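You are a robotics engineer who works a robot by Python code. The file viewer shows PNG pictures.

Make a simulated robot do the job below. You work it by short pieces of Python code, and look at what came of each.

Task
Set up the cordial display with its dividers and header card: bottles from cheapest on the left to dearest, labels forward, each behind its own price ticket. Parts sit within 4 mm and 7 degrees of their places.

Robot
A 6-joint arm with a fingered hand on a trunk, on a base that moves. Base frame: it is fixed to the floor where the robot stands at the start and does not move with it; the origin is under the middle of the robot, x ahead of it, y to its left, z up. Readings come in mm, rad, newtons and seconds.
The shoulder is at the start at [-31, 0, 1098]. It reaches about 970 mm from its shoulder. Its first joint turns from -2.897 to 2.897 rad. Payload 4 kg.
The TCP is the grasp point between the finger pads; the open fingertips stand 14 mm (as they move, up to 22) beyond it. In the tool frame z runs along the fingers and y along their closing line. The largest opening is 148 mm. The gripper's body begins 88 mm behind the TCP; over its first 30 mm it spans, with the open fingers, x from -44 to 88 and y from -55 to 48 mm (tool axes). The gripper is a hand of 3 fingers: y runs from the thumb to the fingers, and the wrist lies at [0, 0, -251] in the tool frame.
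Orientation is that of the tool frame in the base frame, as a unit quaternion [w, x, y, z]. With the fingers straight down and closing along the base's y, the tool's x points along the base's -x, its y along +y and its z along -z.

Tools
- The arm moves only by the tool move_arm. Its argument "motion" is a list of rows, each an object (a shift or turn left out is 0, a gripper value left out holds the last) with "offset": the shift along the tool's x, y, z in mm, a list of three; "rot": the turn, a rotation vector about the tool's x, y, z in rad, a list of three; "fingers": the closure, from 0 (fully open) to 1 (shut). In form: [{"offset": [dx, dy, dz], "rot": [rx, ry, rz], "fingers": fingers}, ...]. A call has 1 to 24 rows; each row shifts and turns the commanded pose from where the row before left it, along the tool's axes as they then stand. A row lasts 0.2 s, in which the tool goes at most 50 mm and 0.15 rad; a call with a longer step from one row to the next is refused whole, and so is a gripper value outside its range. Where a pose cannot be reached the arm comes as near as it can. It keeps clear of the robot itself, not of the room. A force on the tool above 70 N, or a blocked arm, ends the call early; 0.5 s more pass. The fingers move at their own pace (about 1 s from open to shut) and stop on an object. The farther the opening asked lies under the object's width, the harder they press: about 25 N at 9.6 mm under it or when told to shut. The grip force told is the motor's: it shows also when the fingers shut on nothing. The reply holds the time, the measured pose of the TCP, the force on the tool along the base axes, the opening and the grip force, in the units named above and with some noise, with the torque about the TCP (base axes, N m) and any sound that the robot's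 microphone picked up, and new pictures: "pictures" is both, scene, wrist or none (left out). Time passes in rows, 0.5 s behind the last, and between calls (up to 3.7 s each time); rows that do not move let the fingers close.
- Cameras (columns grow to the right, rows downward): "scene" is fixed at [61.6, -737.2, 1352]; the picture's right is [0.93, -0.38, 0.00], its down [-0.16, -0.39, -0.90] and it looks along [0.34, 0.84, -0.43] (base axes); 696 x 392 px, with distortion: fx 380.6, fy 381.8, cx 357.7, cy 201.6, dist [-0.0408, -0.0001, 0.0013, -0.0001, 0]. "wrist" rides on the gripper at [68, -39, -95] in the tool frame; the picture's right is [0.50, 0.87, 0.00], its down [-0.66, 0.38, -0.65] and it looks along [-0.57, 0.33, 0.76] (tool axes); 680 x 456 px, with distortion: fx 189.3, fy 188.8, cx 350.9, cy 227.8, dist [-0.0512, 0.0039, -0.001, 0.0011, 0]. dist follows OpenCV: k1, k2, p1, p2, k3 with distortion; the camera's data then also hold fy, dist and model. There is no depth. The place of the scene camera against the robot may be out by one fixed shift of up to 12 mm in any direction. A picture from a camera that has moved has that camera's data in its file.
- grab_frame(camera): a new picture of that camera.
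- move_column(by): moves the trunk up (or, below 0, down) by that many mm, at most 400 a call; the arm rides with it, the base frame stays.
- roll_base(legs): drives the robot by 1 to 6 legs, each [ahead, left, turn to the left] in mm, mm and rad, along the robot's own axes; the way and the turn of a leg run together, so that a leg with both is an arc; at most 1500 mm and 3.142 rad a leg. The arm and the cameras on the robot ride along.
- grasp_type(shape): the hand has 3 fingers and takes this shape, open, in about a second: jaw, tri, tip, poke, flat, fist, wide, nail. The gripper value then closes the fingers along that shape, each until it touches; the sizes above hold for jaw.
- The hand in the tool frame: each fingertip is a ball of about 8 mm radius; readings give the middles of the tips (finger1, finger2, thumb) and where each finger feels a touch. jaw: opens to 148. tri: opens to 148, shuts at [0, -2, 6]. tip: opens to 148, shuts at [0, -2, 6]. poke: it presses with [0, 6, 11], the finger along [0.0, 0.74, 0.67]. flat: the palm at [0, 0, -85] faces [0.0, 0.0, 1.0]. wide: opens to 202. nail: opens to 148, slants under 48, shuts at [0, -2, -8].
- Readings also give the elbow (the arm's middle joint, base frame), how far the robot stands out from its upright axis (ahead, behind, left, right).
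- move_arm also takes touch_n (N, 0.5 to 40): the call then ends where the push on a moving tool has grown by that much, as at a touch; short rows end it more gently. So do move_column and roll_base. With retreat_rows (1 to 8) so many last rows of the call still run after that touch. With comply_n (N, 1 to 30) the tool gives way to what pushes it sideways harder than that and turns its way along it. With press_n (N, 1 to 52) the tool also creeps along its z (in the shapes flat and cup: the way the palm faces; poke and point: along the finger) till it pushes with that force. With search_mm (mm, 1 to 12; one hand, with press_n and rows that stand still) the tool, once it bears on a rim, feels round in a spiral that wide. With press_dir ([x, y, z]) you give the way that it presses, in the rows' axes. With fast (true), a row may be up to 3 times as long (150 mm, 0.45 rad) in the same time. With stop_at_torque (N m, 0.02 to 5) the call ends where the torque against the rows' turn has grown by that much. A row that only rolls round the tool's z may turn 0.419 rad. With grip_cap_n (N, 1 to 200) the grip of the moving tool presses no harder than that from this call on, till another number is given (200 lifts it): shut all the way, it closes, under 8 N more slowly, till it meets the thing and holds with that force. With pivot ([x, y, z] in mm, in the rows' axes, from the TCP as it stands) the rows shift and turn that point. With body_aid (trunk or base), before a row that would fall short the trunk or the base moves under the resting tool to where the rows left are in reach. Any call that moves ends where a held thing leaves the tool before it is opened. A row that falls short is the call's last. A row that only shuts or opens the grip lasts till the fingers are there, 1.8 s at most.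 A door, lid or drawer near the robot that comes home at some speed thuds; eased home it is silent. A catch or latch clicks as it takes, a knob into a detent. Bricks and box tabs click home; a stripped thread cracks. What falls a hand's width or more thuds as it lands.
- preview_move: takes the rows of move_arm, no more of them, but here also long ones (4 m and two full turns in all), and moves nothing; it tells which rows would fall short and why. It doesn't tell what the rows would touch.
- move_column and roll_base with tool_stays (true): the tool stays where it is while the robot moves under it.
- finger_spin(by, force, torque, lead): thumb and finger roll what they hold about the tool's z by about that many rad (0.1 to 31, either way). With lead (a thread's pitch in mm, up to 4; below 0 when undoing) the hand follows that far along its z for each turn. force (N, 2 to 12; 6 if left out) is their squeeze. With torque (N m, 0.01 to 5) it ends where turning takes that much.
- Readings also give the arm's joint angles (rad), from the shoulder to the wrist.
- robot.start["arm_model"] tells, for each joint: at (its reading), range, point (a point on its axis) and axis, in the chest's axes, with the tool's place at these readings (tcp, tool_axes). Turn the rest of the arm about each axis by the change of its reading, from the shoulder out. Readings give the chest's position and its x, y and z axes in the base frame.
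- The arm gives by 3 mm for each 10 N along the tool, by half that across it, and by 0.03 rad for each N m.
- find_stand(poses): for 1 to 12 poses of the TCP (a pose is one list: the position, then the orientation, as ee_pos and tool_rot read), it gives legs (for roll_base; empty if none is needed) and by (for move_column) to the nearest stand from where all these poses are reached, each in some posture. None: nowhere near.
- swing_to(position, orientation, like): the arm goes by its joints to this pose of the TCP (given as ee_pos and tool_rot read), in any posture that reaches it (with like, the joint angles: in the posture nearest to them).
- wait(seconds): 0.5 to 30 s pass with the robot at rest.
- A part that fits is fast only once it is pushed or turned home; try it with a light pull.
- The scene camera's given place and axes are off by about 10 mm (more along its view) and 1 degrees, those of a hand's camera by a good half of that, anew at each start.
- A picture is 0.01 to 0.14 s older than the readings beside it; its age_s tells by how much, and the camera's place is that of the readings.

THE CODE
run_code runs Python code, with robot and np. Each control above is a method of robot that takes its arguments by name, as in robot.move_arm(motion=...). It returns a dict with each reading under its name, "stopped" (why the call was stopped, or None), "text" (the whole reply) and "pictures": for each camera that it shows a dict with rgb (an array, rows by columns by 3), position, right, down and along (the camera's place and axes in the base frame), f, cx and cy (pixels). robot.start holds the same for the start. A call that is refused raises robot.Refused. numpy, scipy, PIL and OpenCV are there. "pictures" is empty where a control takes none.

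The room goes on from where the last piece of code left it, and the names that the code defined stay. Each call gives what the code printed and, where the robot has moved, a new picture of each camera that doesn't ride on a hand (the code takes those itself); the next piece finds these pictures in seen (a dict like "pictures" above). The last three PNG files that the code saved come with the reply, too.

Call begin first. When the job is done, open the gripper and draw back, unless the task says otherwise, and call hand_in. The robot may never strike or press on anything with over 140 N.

Request:
begin()

```text
The code runs in /workdir/runs/start0.
clock: 0.0
ee_pos: [218.4, -269.0, 1212.3]
tool_rot: [0.0, 0.0, 1.0, 0.0]
force: [0.1, 0.0, 0.9]
moment: [0.03, -0.01, 0.02]
finger_gap: 148.0
grasp_force: 0.1
shape: jaw
fingertips: [[71.1, 41.4, 6.1], [-71.2, 41.6, 6.4], [0.3, -82.1, 5.8]]
joint angles: [0.955, -0.15, 0.0, 1.763, 0.127, 1.44, -2.538]
elbow: [17.4, 17.7, 1471.7]
trunk travel left (down, up): [-250.0, 67.0]
robot x, y, heading: [0.6, 0.3, -0.002]
stands out: [301.0, 293.0, 358.0, 359.0]
chest position: [-59.0, 0.1, 1102.6]
chest axes: [[0.988, 0.0, -0.1542], [0.0, 1.0, 0.0], [0.1542, 0.0, 0.988]]
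at 0 s; pictures: scene
```

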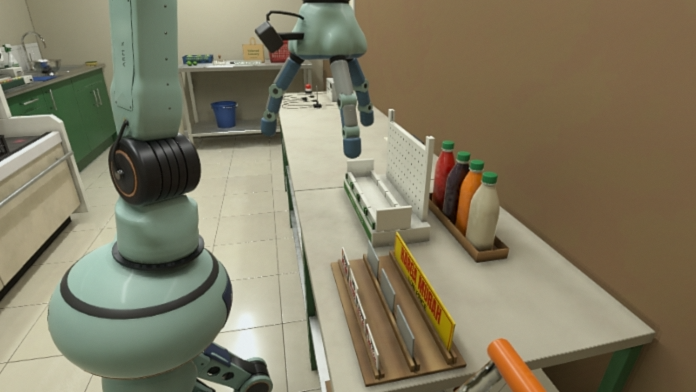

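```python
import json
for k,v in robot.start.items():
    if k=='pictures':
        for c,p in v.items():
            print(c,{kk:(vv if kk!='rgb' else vv.shape) for kk,vv in p.items()})
    else: print(k,v)
from PIL import Image
r=robot.grab_frame(camera='wrist')
print(r['text'])
p=r['pictures']['wrist']
print({kk:(vv if kk!='rgb' else vv.shape) for kk,vv in p.items()})
Image.fromarray(p['rgb']).resize((1360,912),Image.LANCZOS).save('w.png')
s=robot.grab_frame(camera='scene')['pictures']['scene']
Image.fromarray(s['rgb']).crop((280,80,680,392)).resize((1600,1248),Image.LANCZOS).save('s.png')
```

```text
stopped None
text clock: 0.0
ee_pos: [218.4, -269.0, 1212.3]
tool_rot: [0.0, 0.0, 1.0, 0.0]
force: [0.1, 0.0, 0.9]
moment: [0.03, -0.01, 0.02]
finger_gap: 148.0
grasp_force: 0.1
shape: jaw
fingertips: [[71.1, 41.4, 6.1], [-71.2, 41.6, 6.4], [0.3, -82.1, 5.8]]
joint angles: [0.955, -0.15, 0.0, 1.763, 0.127, 1.44, -2.538]
elbow: [17.4, 17.7, 1471.7]
trunk travel left (down, up): [-250.0, 67.0]
robot x, y, heading: [0.6, 0.3, -0.002]
stands out: [301.0, 293.0, 358.0, 359.0]
chest position: [-59.0, 0.1, 1102.6]
chest axes: [[0.988, 0.0, -0.1542], [0.0, 1.0, 0.0], [0.1542, 0.0, 0.988]]
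clock 0.0
ee_pos [218.4, -269.0, 1212.3]
tool_rot [0.0, 0.0, 1.0, 0.0]
force [0.1, 0.0, 0.9]
moment [0.03, -0.01, 0.02]
finger_gap 148.0
grasp_force 0.1
shape jaw
fingertips [[71.1, 41.4, 6.1], [-71.2, 41.6, 6.4], [0.3, -82.1, 5.8]]
joint angles [0.955, -0.15, 0.0, 1.763, 0.127, 1.44, -2.538]
elbow [17.4, 17.7, 1471.7]
trunk travel left (down, up) [-250.0, 67.0]
robot x, y, heading [0.6, 0.3, -0.002]
stands out [301.0, 293.0, 358.0, 359.0]
chest position [-59.0, 0.1, 1102.6]
chest axes [[0.988, 0.0, -0.1542], [0.0, 1.0, 0.0], [0.1542, 0.0, 0.988]]
scene {'position': array([  61.6, -737.2, 1352. ]), 'right': array([ 0.9253, -0.3792,  0.    ]), 'down': array([-0.1616, -0.3943, -0.9047]), 'along': array([ 0.3431,  0.8371, -0.4261]), 'f': 380.6, 'cx': 357.7, 'cy': 201.6, 'fy': 381.8, 'dist': array([-0.0408, -0.0001,  0.0013, -0.0001,  0.    ]), 'model': 'radial', 'age_s': 0.03, 'rgb': (392, 696, 3)}
wrist {'position': array([ 150.1, -306.7, 1307.5]), 'right': array([-0.4999,  0.866 ,  0.    ]), 'down': array([0.6553, 0.3783, 0.6538]), 'along': array([ 0.5662,  0.3269, -0.7566]), 'f': 189.3, 'cx': 350.9, 'cy': 227.8, 'fy': 188.8, 'dist': array([-0.0512,  0.0039, -0.001 ,  0.0011,  0.    ]), 'model': 'radial', 'age_s': 0.048, 'rgb': (456, 680, 3)}
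arm_model {'at': [0.95522, -0.1508, 0.0, 1.76296, 0.12741, 1.44025, -2.53701], 'range': [[-2.86234, 2.86234], [-1.46608, 2.05949], [0.0, 0.0], [0.03491, 2.56563], [-2.86234, 2.86234], [-2.00713, 2.00713], [-3.00197, 3.00197]], 'point': [[30.0, 0.0, -167.5], [30.0, 0.0, 0.0], [20.3, 13.8, 111.0], [19.2, 15.2, 375.9], [84.0, -76.3, 409.3], [219.5, -268.0, 399.6], [230.3, -268.0, 330.4]], 'axis': [[0.0, 0.0, -1.0], [0.8165, 0.5774, 0.0], [0.0, 0.0, 0.0], [0.8165, 0.5774, 0.0], [0.5769, -0.8158, -0.0414], [0.8129, 0.5684, 0.127], [0.1544, -0.0002, -0.988]], 'slides': [False, False, False, False, False, False, False], 'tcp': [258.2, -268.0, 151.9], 'tool_axes': [[-0.988, 0.0, -0.1544], [0.0, 1.0, -0.0002], [0.1544, -0.0002, -0.988]]}
taken
{'position': array([ 150.1, -306.7, 1307.5]), 'right': array([-0.4999,  0.866 ,  0.    ]), 'down': array([0.6553, 0.3783, 0.6538]), 'along': array([ 0.5662,  0.3269, -0.7566]), 'f': 189.3, 'cx': 350.9, 'cy': 227.8, 'fy': 188.8, 'dist': array([-0.0512,  0.0039, -0.001 ,  0.0011,  0.    ]), 'model': 'radial', 'age_s': 0.048, 'rgb': (456, 680, 3)}
at 0 s; pictures: w.png, s.png
```

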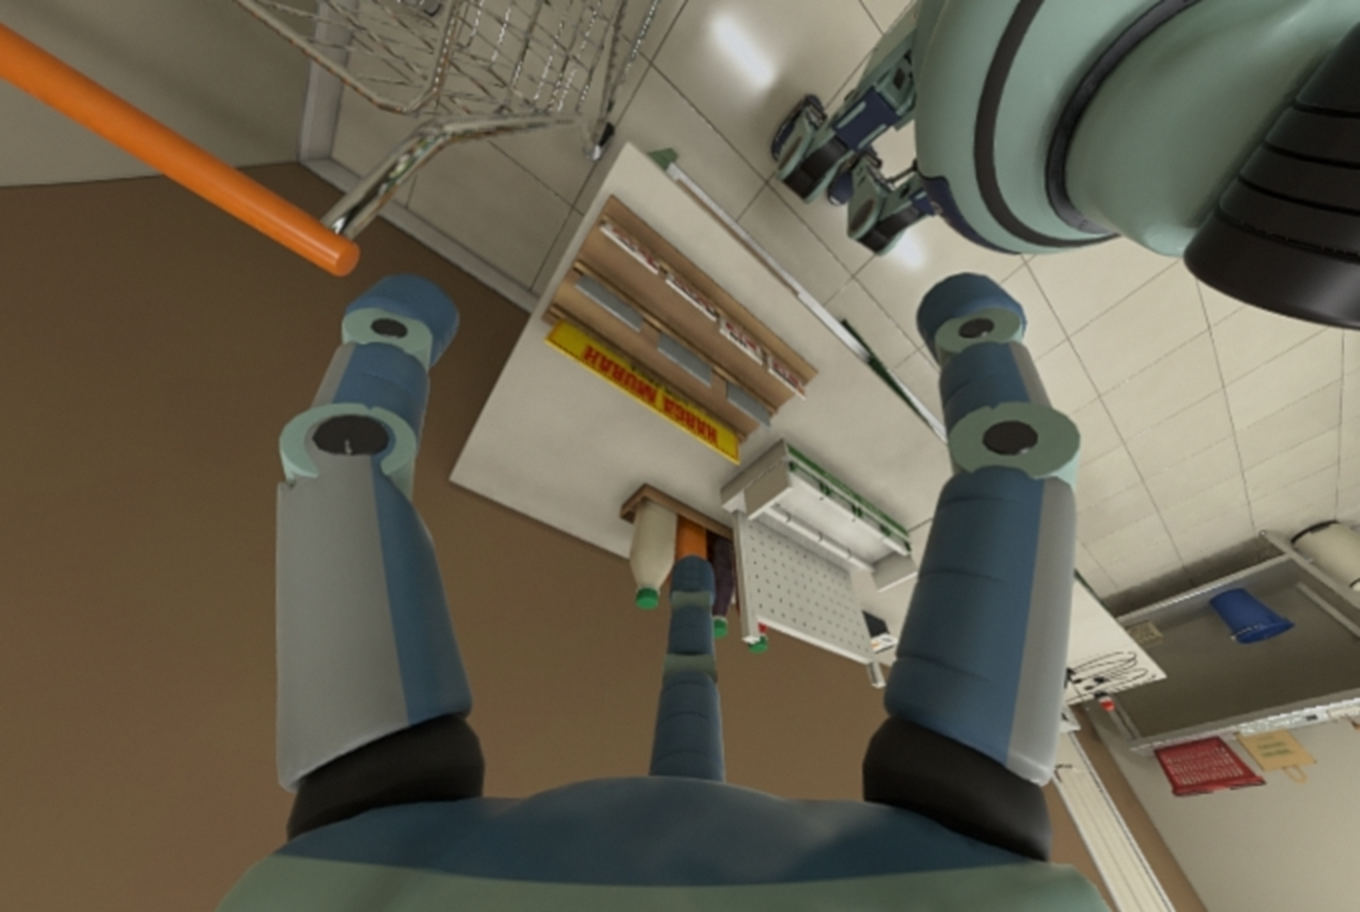

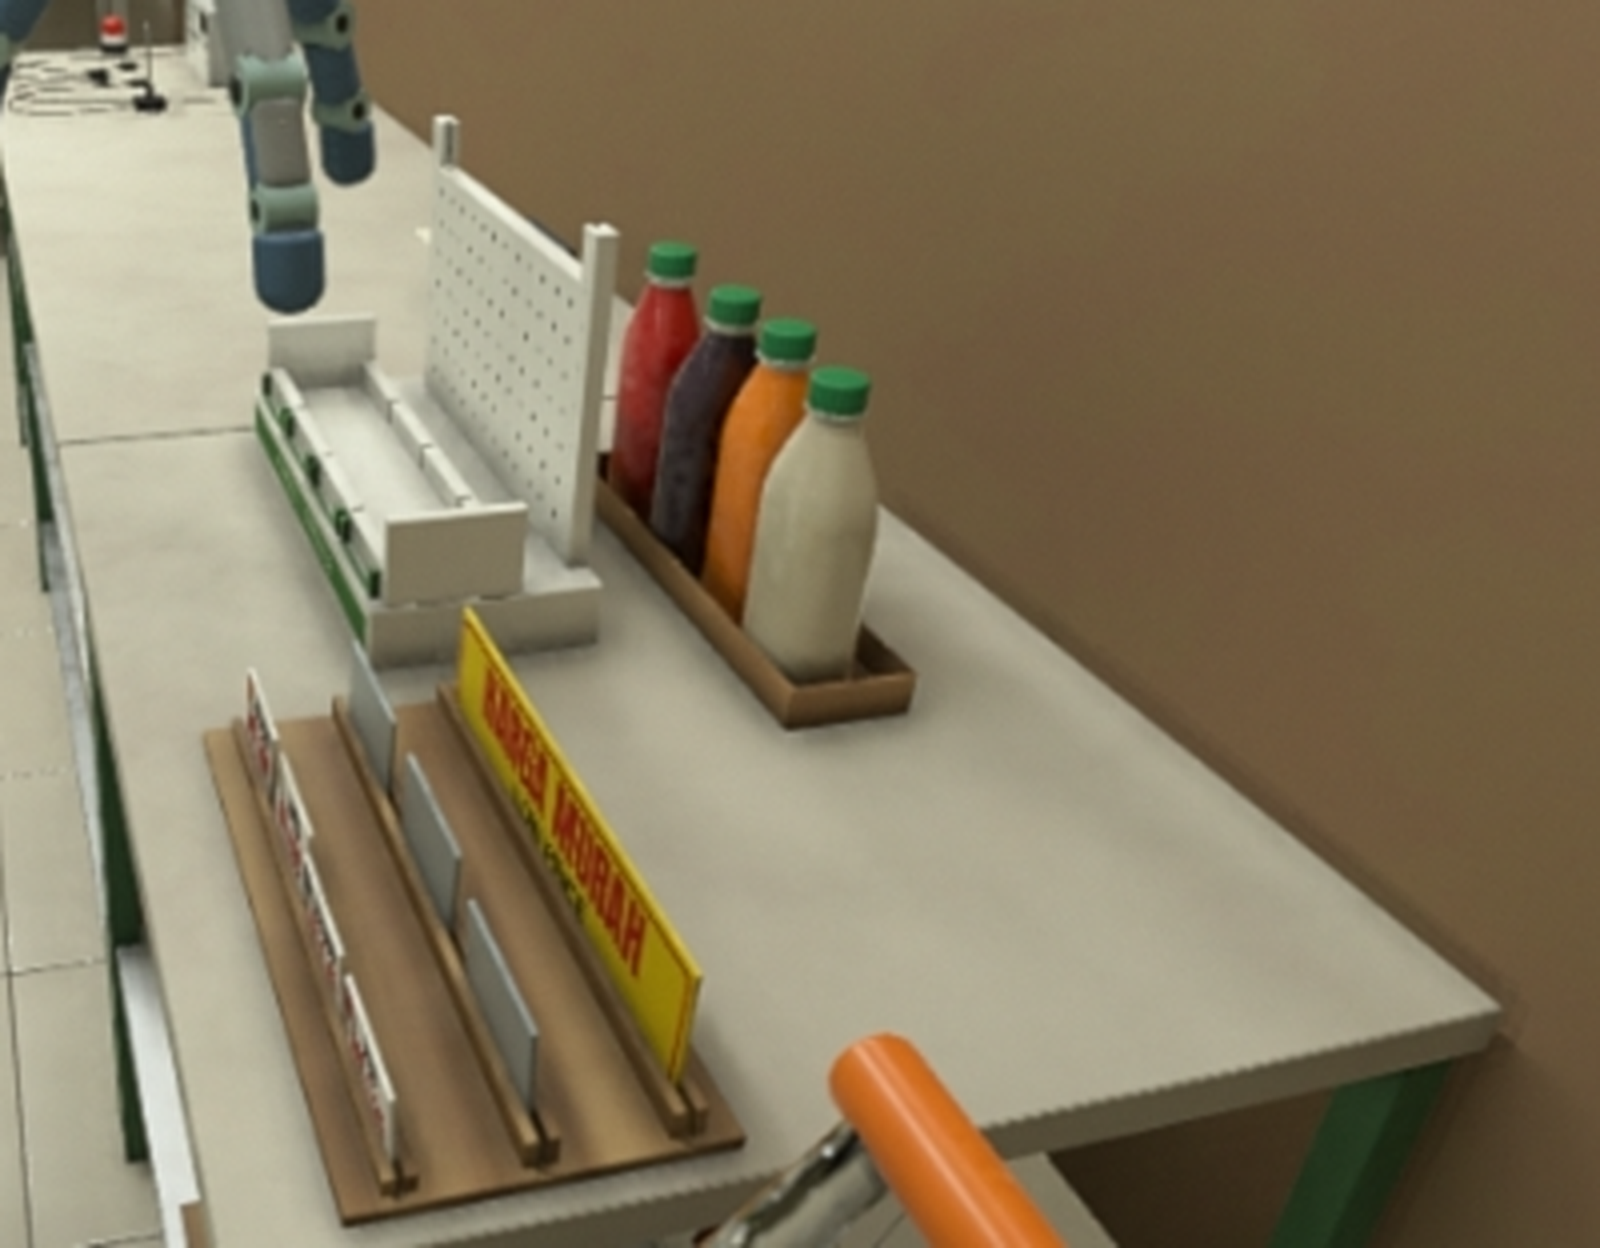

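```python
import cv2, pickle, os
from scipy.spatial.transform import Rotation as Rot
from PIL import Image, ImageDraw
np.set_printoptions(precision=2, suppress=True, linewidth=150)
def K(p): return np.array([[p['f'],0,p['cx']],[0,p['fy'],p['cy']],[0,0,1]])
def CR(p):
    M=np.array([p['right'],p['down'],p['along']],float)
    u,s,vt=np.linalg.svd(M); return u@vt
def ray(p,u,v):
    n=cv2.undistortPointsIter(np.array([[[u,v]]],float),K(p),np.array(p['dist'],float),None,None,(3,100,1e-9))[0,0]
    d=CR(p).T@np.array([n[0],n[1],1]); return np.array(p['position'],float), d/np.linalg.norm(d)
def proj(p,P):
    P=np.atleast_2d(np.array(P,float))
    c=(P-p['position'])@CR(p).T
    o,_=cv2.projectPoints(c,np.zeros(3),np.zeros(3),K(p),np.array(p['dist'],float))
    return o[:,0,:]
def tri(obs,verbose=False):
    A=np.zeros((3,3));b=np.zeros(3)
    for p,u,v in obs:
        o,d=ray(p,u,v);M=np.eye(3)-np.outer(d,d);A+=M;b+=M@o
    P=np.linalg.solve(A,b)
    err=[np.round(proj(p,P)[0]-[u,v],1) for p,u,v in obs]
    if verbose: print(P,err)
    return P
def onplane(p,u,v,val,ax=2):
    o,d=ray(p,u,v);t=(val-o[ax])/d[ax];return o+t*d
w0=p; s0=s
def sc(x,y): return (s0,280+x/4-0.375,80+y/4-0.375)
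def wc(x,y): return (w0,x/2-.25,y/2-.25)
for n,a,b in [('table corner back',sc(1500,1010),wc(451,481)),('cap milk',sc(840,378),wc(647,601)),('rack front near',sc(343,1220),wc(611,195)),('rack front far',sc(204,732),wc(817,374)),('header near top',sc(700,975),wc(545,340)),('header far top',sc(468,608),wc(739,463)),('post near',sc(600,228),wc(752,642)),('post far',sc(446,118),wc(880,685)),('tray',sc(790,685),wc(645,485))]:
    print(n,end=' ');tri([a,b],True)
```

```text
table corner back [ 779.46 -463.77  835.13] [array([ 0.4, -0.4]), array([ 0.1, -0.3])]
cap milk [ 624.54 -124.51 1046.48] [array([-1.3,  2. ]), array([-0.6,  1.9])]
rack front near [ 230.91 -364.91  848.99] [array([ 2.3, -0.8]), array([ 1. , -1.7])]
rack front far [278.24 -58.86 868.96] [array([ 1.6, -0.5]), array([ 1. , -1.1])]
header near top [ 379.07 -369.2   922.58] [array([ 0.3, -0.2]), array([ 0.1, -0.2])]
header far top [414.06 -99.32 938.15] [array([-0.4,  0.3]), array([-0.2,  0.3])]
post near [ 532.03  -16.96 1113.53] [array([-0.9,  1.6]), array([-0.4,  1.7])]
post far [ 559.56  235.68 1122.37] [array([-1.3,  2.4]), array([-0.3,  2.8])]
tray [ 574.83 -172.03  886.35] [array([-2.9,  2.6]), array([-1.3,  2.4])]
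at 0 s; pictures: none, as the robot has not moved
```

```python
def q2R(q): return Rot.from_quat([q[1],q[2],q[3],q[0]]).as_matrix()
def R2q(R):
    q=Rot.from_matrix(R).as_quat(); return [float(q[3]),float(q[0]),float(q[1]),float(q[2])]
ST={'r':robot.start}
def upd(r):
    if 'ee_pos' in r: ST['r']=r
    return r
def pose(): return np.array(ST['r']['ee_pos'],float), q2R(ST['r']['tool_rot'])
def Rz(a): return Rot.from_euler('z',a,degrees=True).as_matrix()
def Ry(a): return Rot.from_euler('y',a,degrees=True).as_matrix()
def Rx(a): return Rot.from_euler('x',a,degrees=True).as_matrix()
R0=q2R([0,0,1,0])
def rows_to(p0,Ra,p1,Rb,step=40,rstep=0.12,n=None):
    rv=Rot.from_matrix(Ra.T@Rb).as_rotvec()
    if n is None: n=max(1,int(np.ceil(max(np.linalg.norm(p1-p0)/step,np.linalg.norm(rv)/rstep))))
    rows=[];R=Ra.copy()
    for i in range(n):
        rows.append({'offset':[float(x) for x in R.T@((p1-p0)/n)],'rot':[float(x) for x in rv/n]})
        R=R@Rot.from_rotvec(rv/n).as_matrix()
    return rows
def brief(r):
    return 'pos %s q %s F %s M %s gap %s grip %s stop %s J %s'%(r['ee_pos'],r['tool_rot'],r['force'],r.get('moment'),r['finger_gap'],r['grasp_force'],r['stopped'],r['joint angles'])
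def goto(p1,Rb=None,step=40,rstep=0.12,quiet=False,**kw):
    p0,Ra=pose(); p1=np.array(p1,float)
    if Rb is None: Rb=Ra
    rows=rows_to(p0,Ra,p1,Rb,step,rstep)
    for i in range(0,len(rows),24):
        r=upd(robot.move_arm(motion=rows[i:i+24],**kw))
        if r['stopped']: print('STOP',r['stopped']);break
    if not quiet: print(brief(r))
    return r
def prev(p1,Rb=None):
    p0,Ra=pose(); p1=np.array(p1,float)
    if Rb is None: Rb=Ra
    rows=rows_to(p0,Ra,p1,Rb,40,0.12)
    if len(rows)>24: rows=rows_to(p0,Ra,p1,Rb,n=24)
    r=robot.preview_move(motion=rows); print(r['text']); return r
PICS={}
def snap(name,cam='wrist'):
    p=robot.grab_frame(camera=cam)['pictures'][cam]
    p=dict(p);p['ee']=pose();PICS[name]=p
    pickle.dump(p,open(name+'.pkl','wb'))
    return p
def show(p,fn,box=None,s=2,rot=0,grid=0,pts=None):
    im=Image.fromarray(p['rgb'])
    if box is None: box=(0,0,im.width,im.height)
    im=im.crop(box); im=im.resize((int(im.width*s),int(im.height*s)),Image.BICUBIC)
    d=ImageDraw.Draw(im)
    if grid:
        for u in range((box[0]//grid+1)*grid,box[2],grid):
            x=(u-box[0]+.5)*s; d.line([(x,0),(x,10)],fill=(255,0,255)); d.text((x+2,10),str(u),fill=(255,0,255))
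        for v in range((box[1]//grid+1)*grid,box[3],grid):
            y=(v-box[1]+.5)*s; d.line([(0,y),(10,y)],fill=(255,0,255)); d.text((12,y-5),str(v),fill=(255,0,255))
    if pts is not None:
        for u,v in proj(p,pts):
            x=(u-box[0]+.5)*s;y=(v-box[1]+.5)*s
            d.ellipse([x-2,y-2,x+2,y+2],outline=(255,0,255))
    if rot: im=im.rotate(rot,expand=True)
    im.save(fn)
prev([300,-200,1150],Rz(-30)@R0)
prev([380,100,1200],Rz(-30)@R0)
```

```text
every row is in reach
fingertips at the last pose, as now bent (base frame): [[259.0, -128.0, 1145.0], [382.0, -199.0, 1145.0], [259.0, -270.0, 1145.0]]
would fall short: row 3, 4, 5, 6, 7, 8, 9, 10, 11 (row 3: the arm would meet the robot's body; short by 16.0 mm and 0.017 rad; another posture of the arm reaches the last pose; with body_aid the robot looks for a place from which the rows are in reach)
fingertips at the last pose, as now bent (base frame): [[339.0, 172.0, 1195.0], [462.0, 101.0, 1195.0], [339.0, 30.0, 1195.0]]
at 0 s; pictures: scene
```

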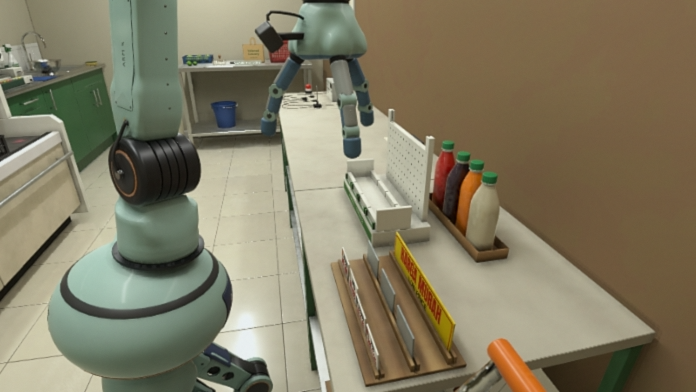

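```python
r=goto([300,-220,1100],Rz(-30)@R0)
p=snap('a1'); show(p,'a1.png',rot=180)
prev([230,-250,1000],Rz(-30)@R0)
prev([230,-150,1000],Rz(-30)@R0)
prev([350,100,1050],Rz(-30)@R0)
```

```text
pos [300.5, -219.9, 1103.3] q [0.0, 0.259, 0.966, -0.001] F [0.7, 0.7, 0.5] M [0.02, -0.01, 0.01] gap 148.0 grip 0.0 stop None J [0.649, -0.042, 0.0, 1.936, 0.101, 1.126, -1.733]
every row is in reach
fingertips at the last pose, as now bent (base frame): [[188.0, -178.0, 991.0], [311.0, -249.0, 991.0], [188.0, -320.0, 991.0]]
every row is in reach
fingertips at the last pose, as now bent (base frame): [[188.0, -78.0, 992.0], [311.0, -149.0, 991.0], [188.0, -220.0, 991.0]]
every row is in reach
fingertips at the last pose, as now bent (base frame): [[308.0, 172.0, 1042.0], [431.0, 101.0, 1042.0], [308.0, 30.0, 1042.0]]
at 2 s; pictures: scene, a1.png
```

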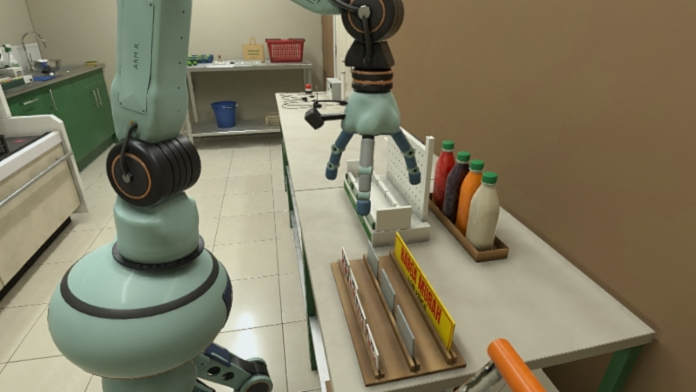

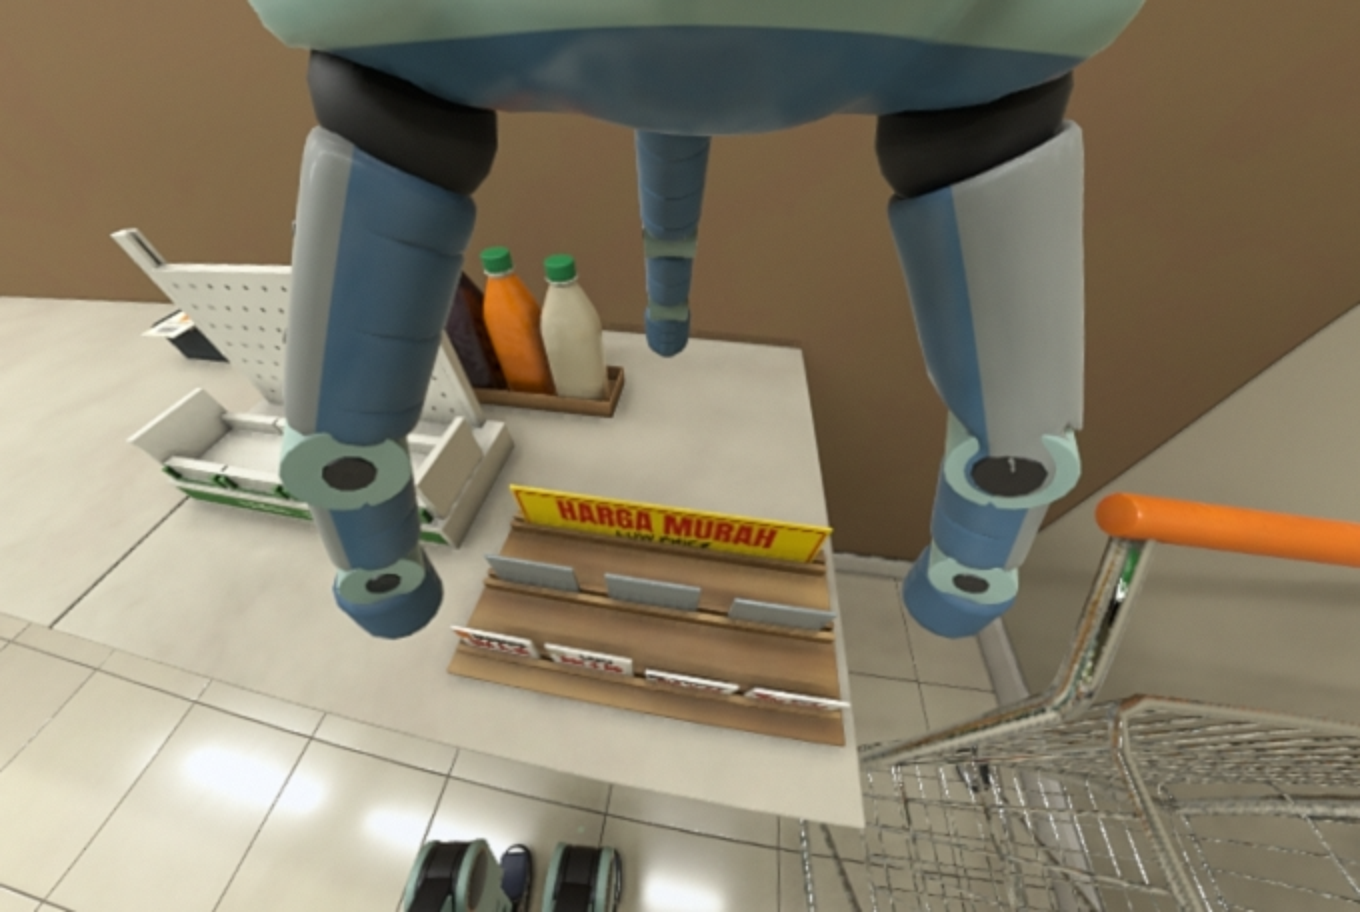

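```python
r=goto([215,-260,985],Rz(-38)@R0)
p=snap('a2'); show(p,'a2.png',rot=180,box=(140,0,560,300),s=3.5)
r=goto([235,-120,985],Rz(-38)@R0)
p=snap('a3'); show(p,'a3.png',rot=180,box=(140,0,560,300),s=3.5)
```

```text
pos [211.3, -259.4, 980.3] q [0.001, 0.324, 0.946, 0.001] F [-0.3, -0.1, -0.2] M [0.0, -0.01, -0.02] gap 148.0 grip 0.1 stop None J [0.869, 0.051, 0.0, 2.251, 0.18, 0.745, -1.908]
pos [239.0, -119.7, 987.9] q [0.001, 0.327, 0.945, -0.003] F [-0.5, 0.0, -0.3] M [-0.02, -0.03, 0.01] gap 148.0 grip 0.1 stop None J [0.449, -0.141, 0.0, 2.421, 0.094, 0.723, -1.419]
at 4 s; pictures: scene, a2.png, a3.png
```

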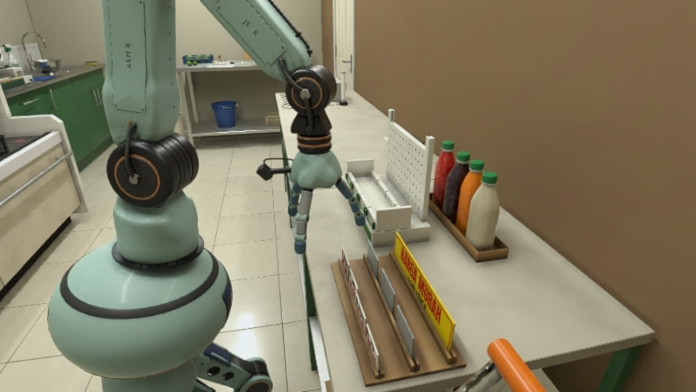

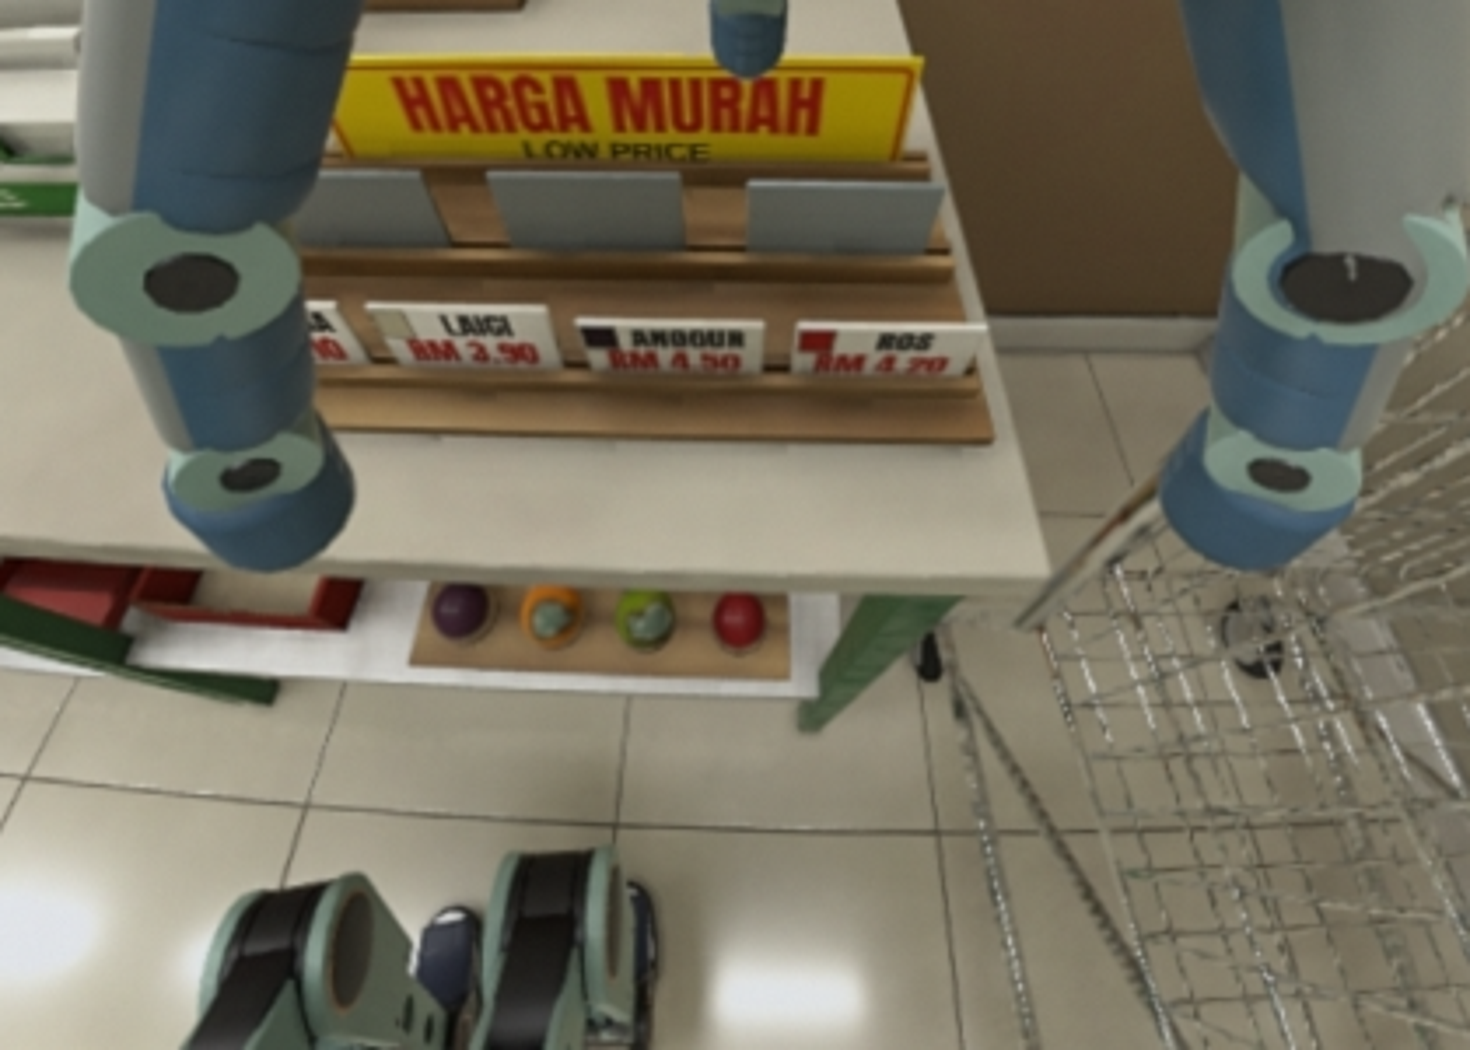

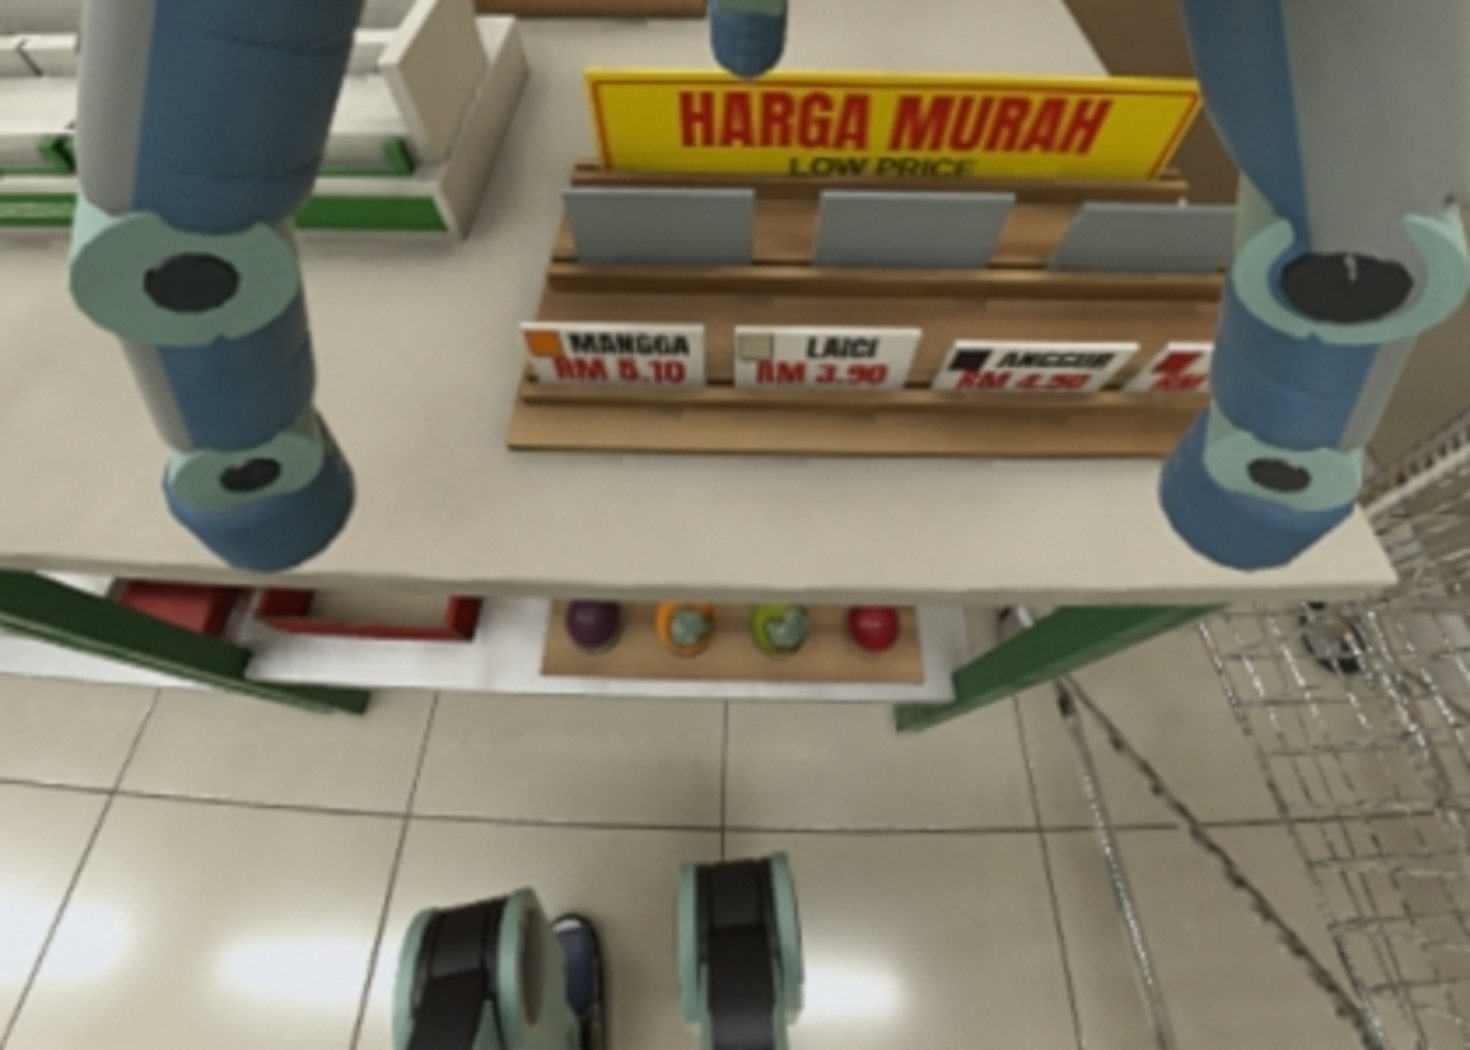

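```python
r=upd(robot.wait(seconds=1)); print(brief(r), r['chest position'])
r=goto([300,40,1000],Rz(-38)@R0)
r=upd(robot.wait(seconds=1)); print(brief(r), r['chest position'])
p=snap('b1'); show(p,'b1.png',rot=180,box=(140,0,560,360),s=3.3)
r=goto([320,160,1000],Rz(-38)@R0)
r=upd(robot.wait(seconds=1)); print(brief(r), r['chest position'])
p=snap('b2'); show(p,'b2.png',rot=180,box=(140,0,560,360),s=3.3)
```

```text
pos [239.5, -119.4, 987.6] q [0.0, 0.327, 0.945, 0.001] F [0.1, -0.9, -0.4] M [0.01, -0.03, 0.03] gap 148.0 grip 0.0 stop None J [0.45, -0.14, 0.0, 2.419, 0.101, 0.724, -1.428] [-59.0, 0.1, 1102.6]
pos [299.9, 37.6, 998.9] q [0.0, 0.327, 0.945, -0.002] F [0.0, 0.6, -0.3] M [0.0, 0.0, 0.0] gap 148.0 grip 0.0 stop None J [-0.129, -0.086, 0.0, 2.297, -0.033, 0.778, -0.752]
pos [299.8, 37.4, 998.8] q [0.0, 0.327, 0.945, 0.0] F [-0.6, 0.3, 0.2] M [0.03, 0.0, 0.04] gap 148.0 grip 0.0 stop None J [-0.126, -0.086, 0.0, 2.299, -0.026, 0.777, -0.763] [-59.0, 0.1, 1102.6]
pos [318.3, 164.1, 999.8] q [0.0, 0.327, 0.945, -0.003] F [0.4, 0.5, -0.9] M [0.0, 0.01, -0.03] gap 148.0 grip 0.1 stop None J [-0.473, 0.049, 0.0, 2.138, -0.101, 0.822, -0.367]
pos [318.3, 163.7, 999.7] q [0.001, 0.328, 0.945, 0.001] F [0.4, 0.5, -0.3] M [-0.02, 0.01, -0.02] gap 148.0 grip 0.1 stop None J [-0.469, 0.047, 0.0, 2.14, -0.094, 0.819, -0.375] [-59.0, 0.1, 1102.6]
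at 10 s; pictures: scene, b1.png, b2.png
```

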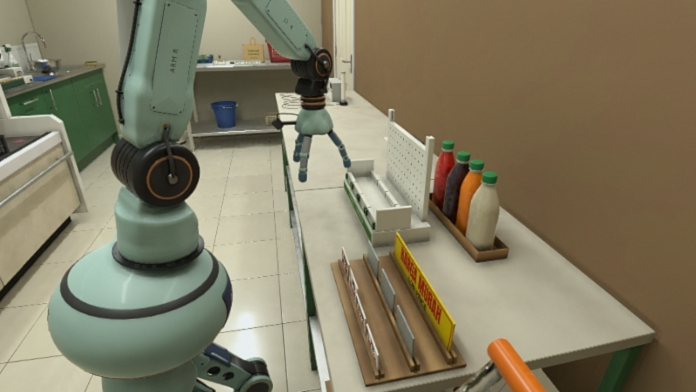

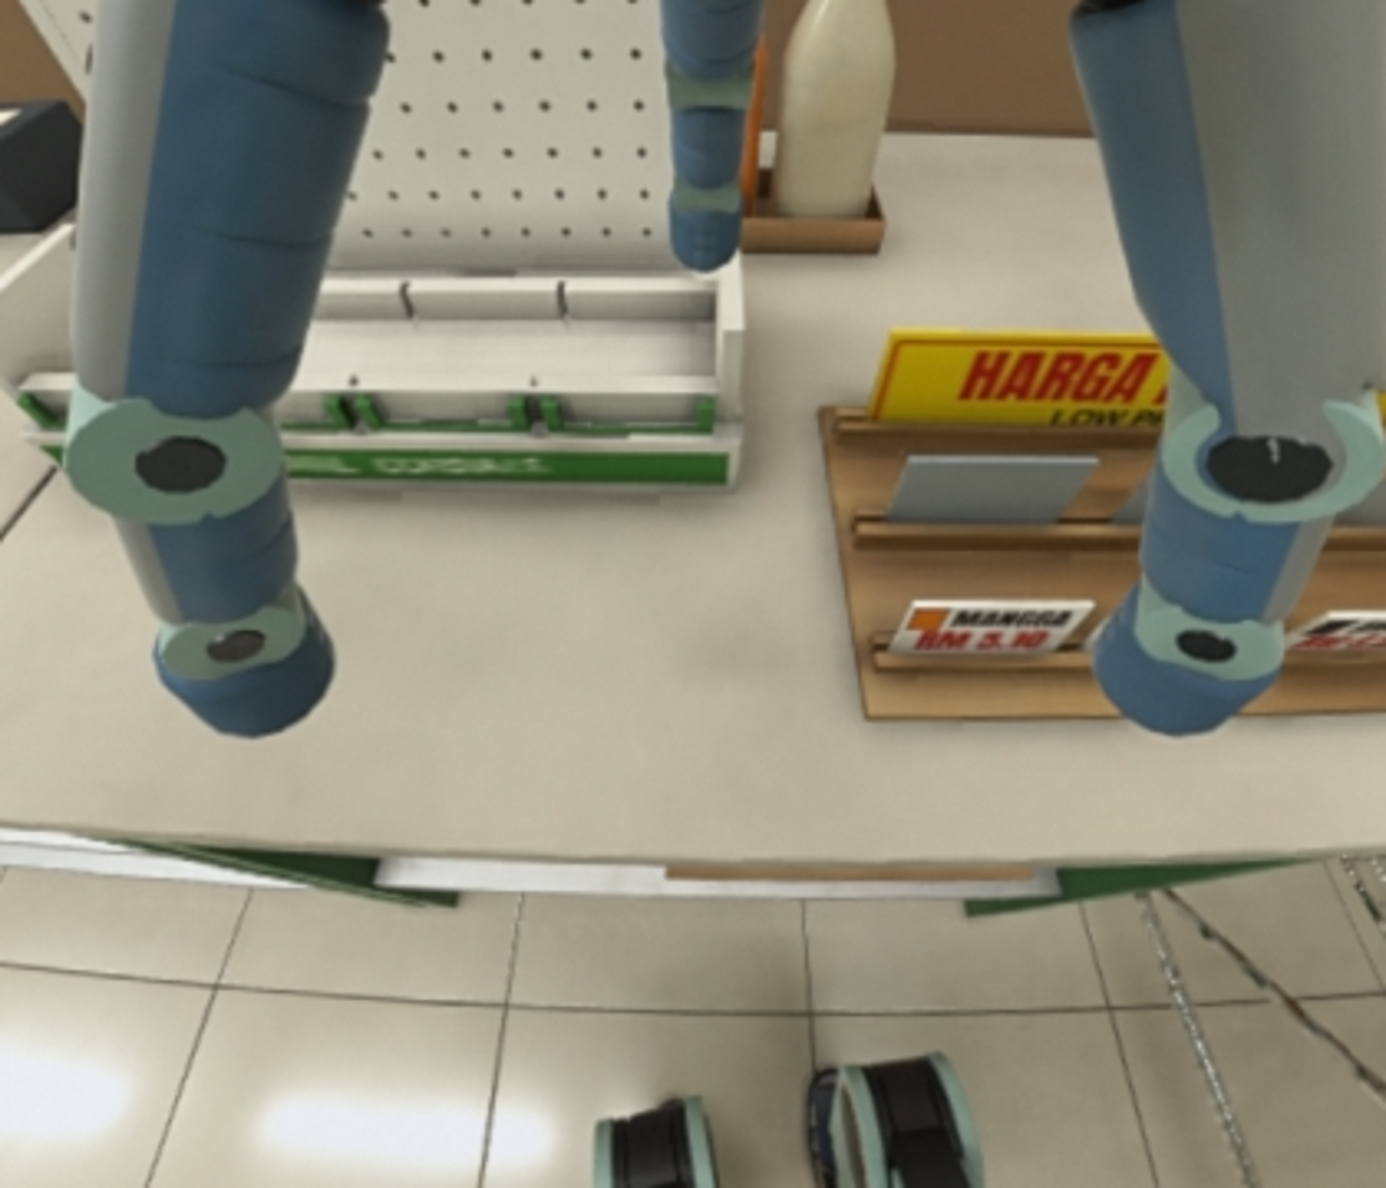

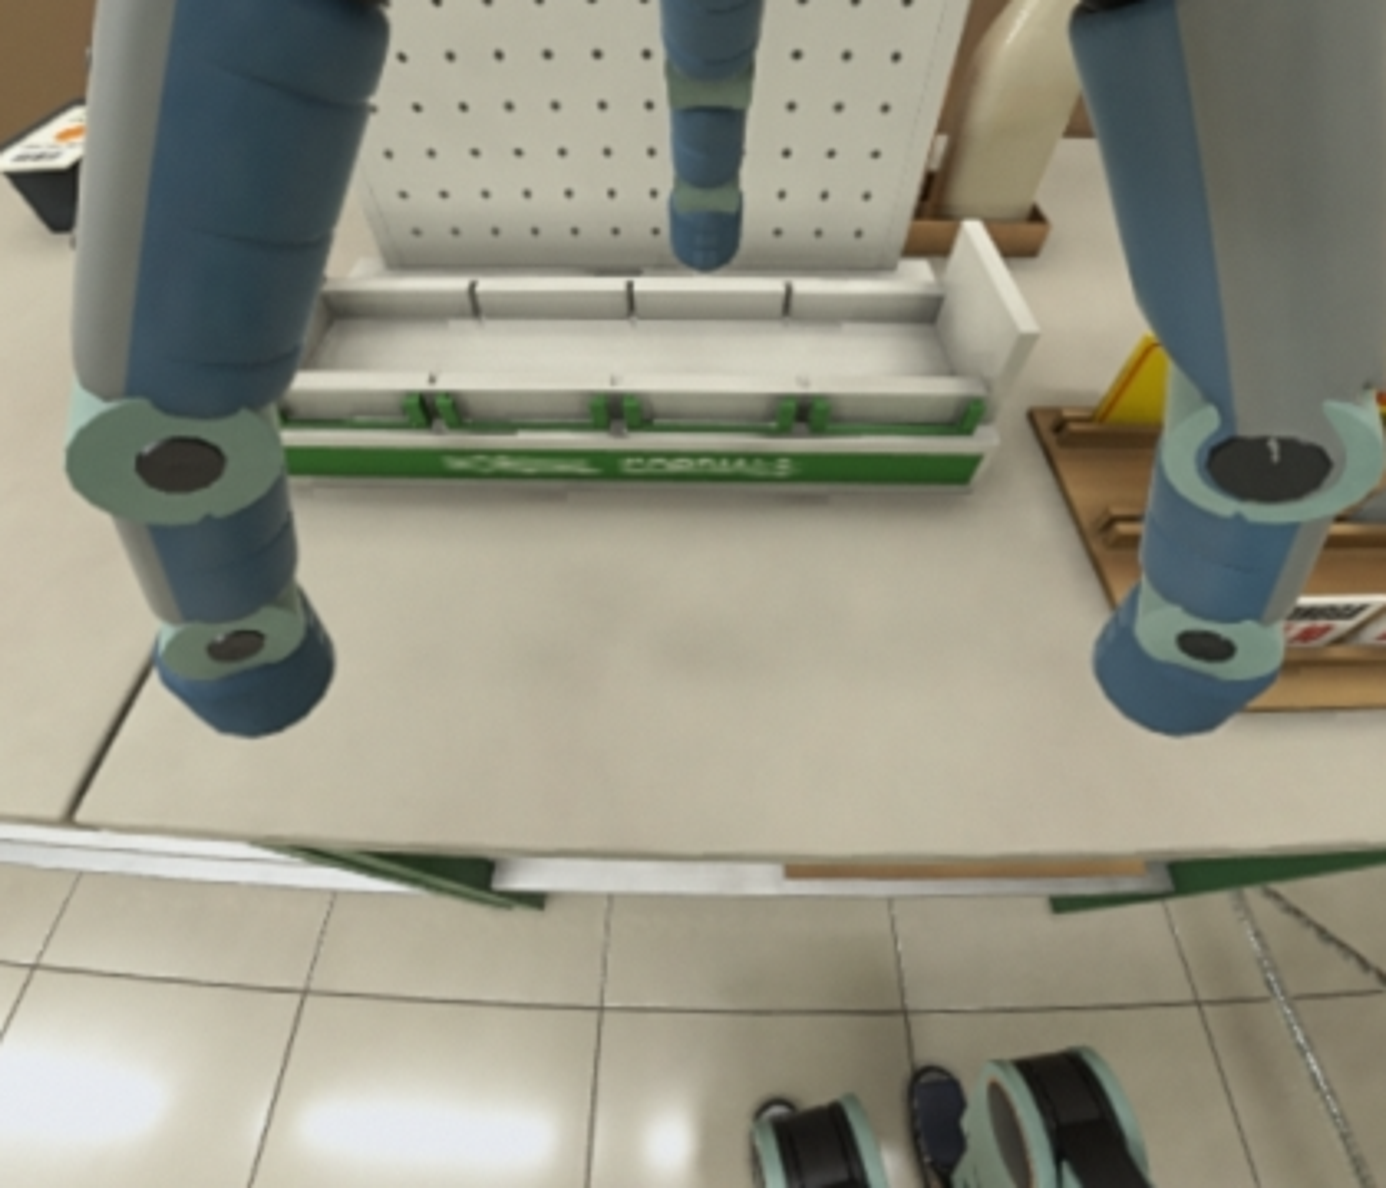

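```python
P=tri([(PICS['a1'],585,291),(w0,439,315)],True)
r=goto([380,300,1080],Rz(-38)@R0)
r=goto([480,380,1060],Rz(-38)@R0)
p=snap('c1'); show(p,'c1.png',rot=180,s=2)
```

```text
[663.33 423.06 950.33] [array([ 1.9, -0.8]), array([-1.1,  0.2])]
pos [382.1, 299.1, 1080.6] q [0.0, 0.323, 0.947, -0.004] F [-0.1, 0.5, -0.5] M [-0.01, -0.02, -0.04] gap 148.0 grip 0.2 stop None J [-0.679, 0.267, 0.0, 1.58, -0.108, 1.182, -0.197]
pos [477.1, 380.5, 1060.9] q [-0.002, 0.323, 0.947, 0.001] F [-0.5, 0.0, -0.9] M [0.03, 0.03, 0.01] gap 148.0 grip 0.0 stop None J [-0.679, 0.648, 0.0, 0.993, -0.096, 1.382, -0.222]
at 13 s; pictures: scene, c1.png
```

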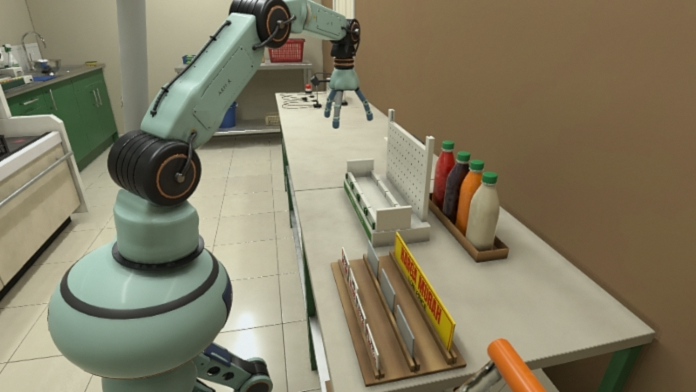

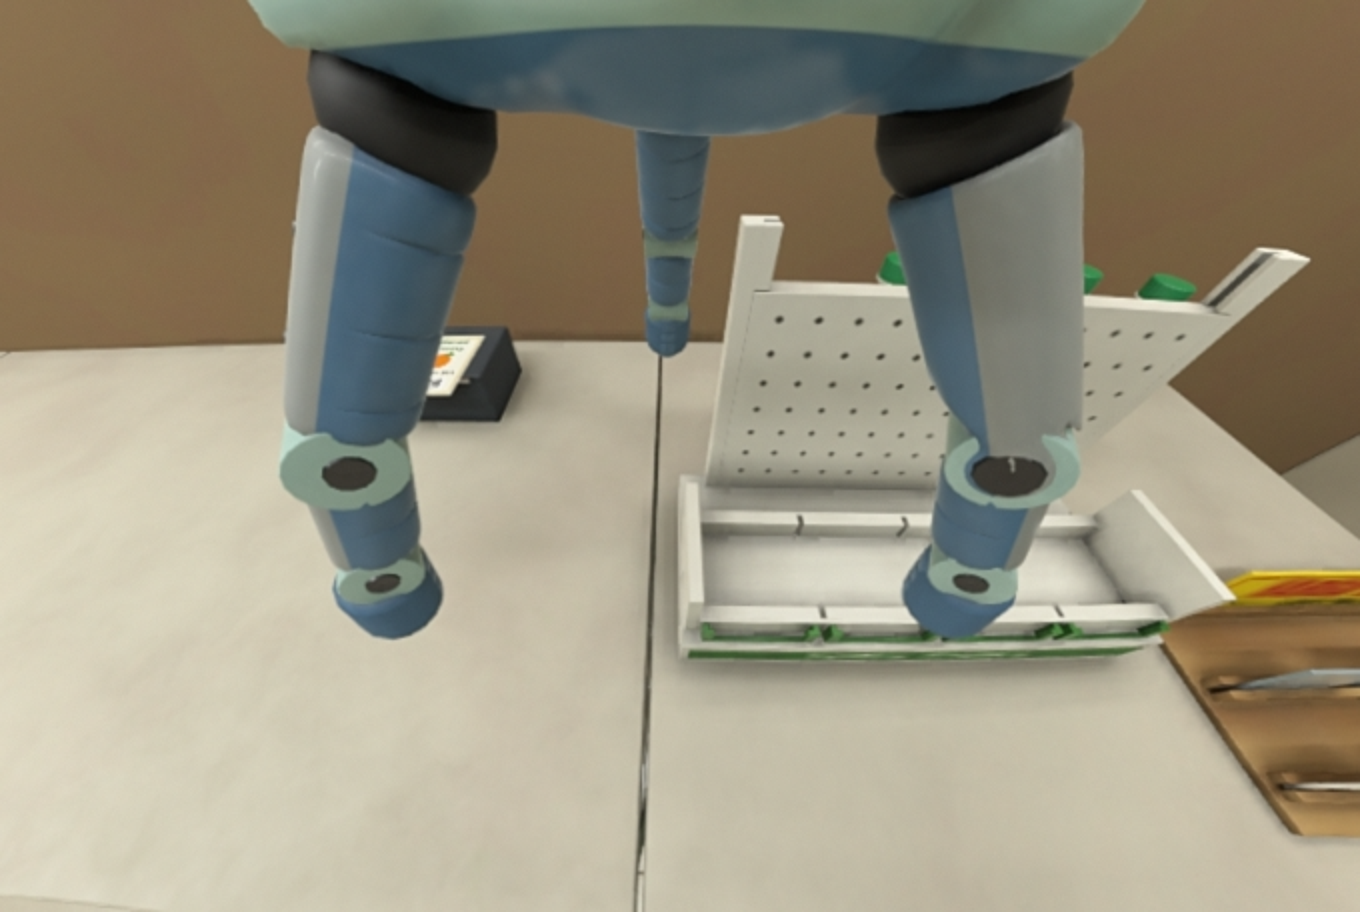

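```python
Rv=Rz(25)@Ry(-20)@Rz(-30)@R0
prev([570,450,1030],Rv)
r=goto([570,450,1030],Rv)
p=snap('c2'); show(p,'c2.png',rot=180,s=3.3,box=(140,0,560,360))
```

```text
every row is in reach
fingertips at the last pose, as now bent (base frame): [[508.0, 499.0, 1009.0], [643.0, 483.0, 1051.0], [568.0, 370.0, 1009.0]]
pos [572.8, 449.0, 1028.6] q [0.156, 0.046, 0.983, 0.08] F [-0.7, 0.4, -0.6] M [0.02, 0.02, 0.0] gap 148.0 grip 0.0 stop None J [-0.7, 0.803, 0.0, 0.843, -0.215, 1.042, -0.724]
at 14 s; pictures: scene, c2.png
```

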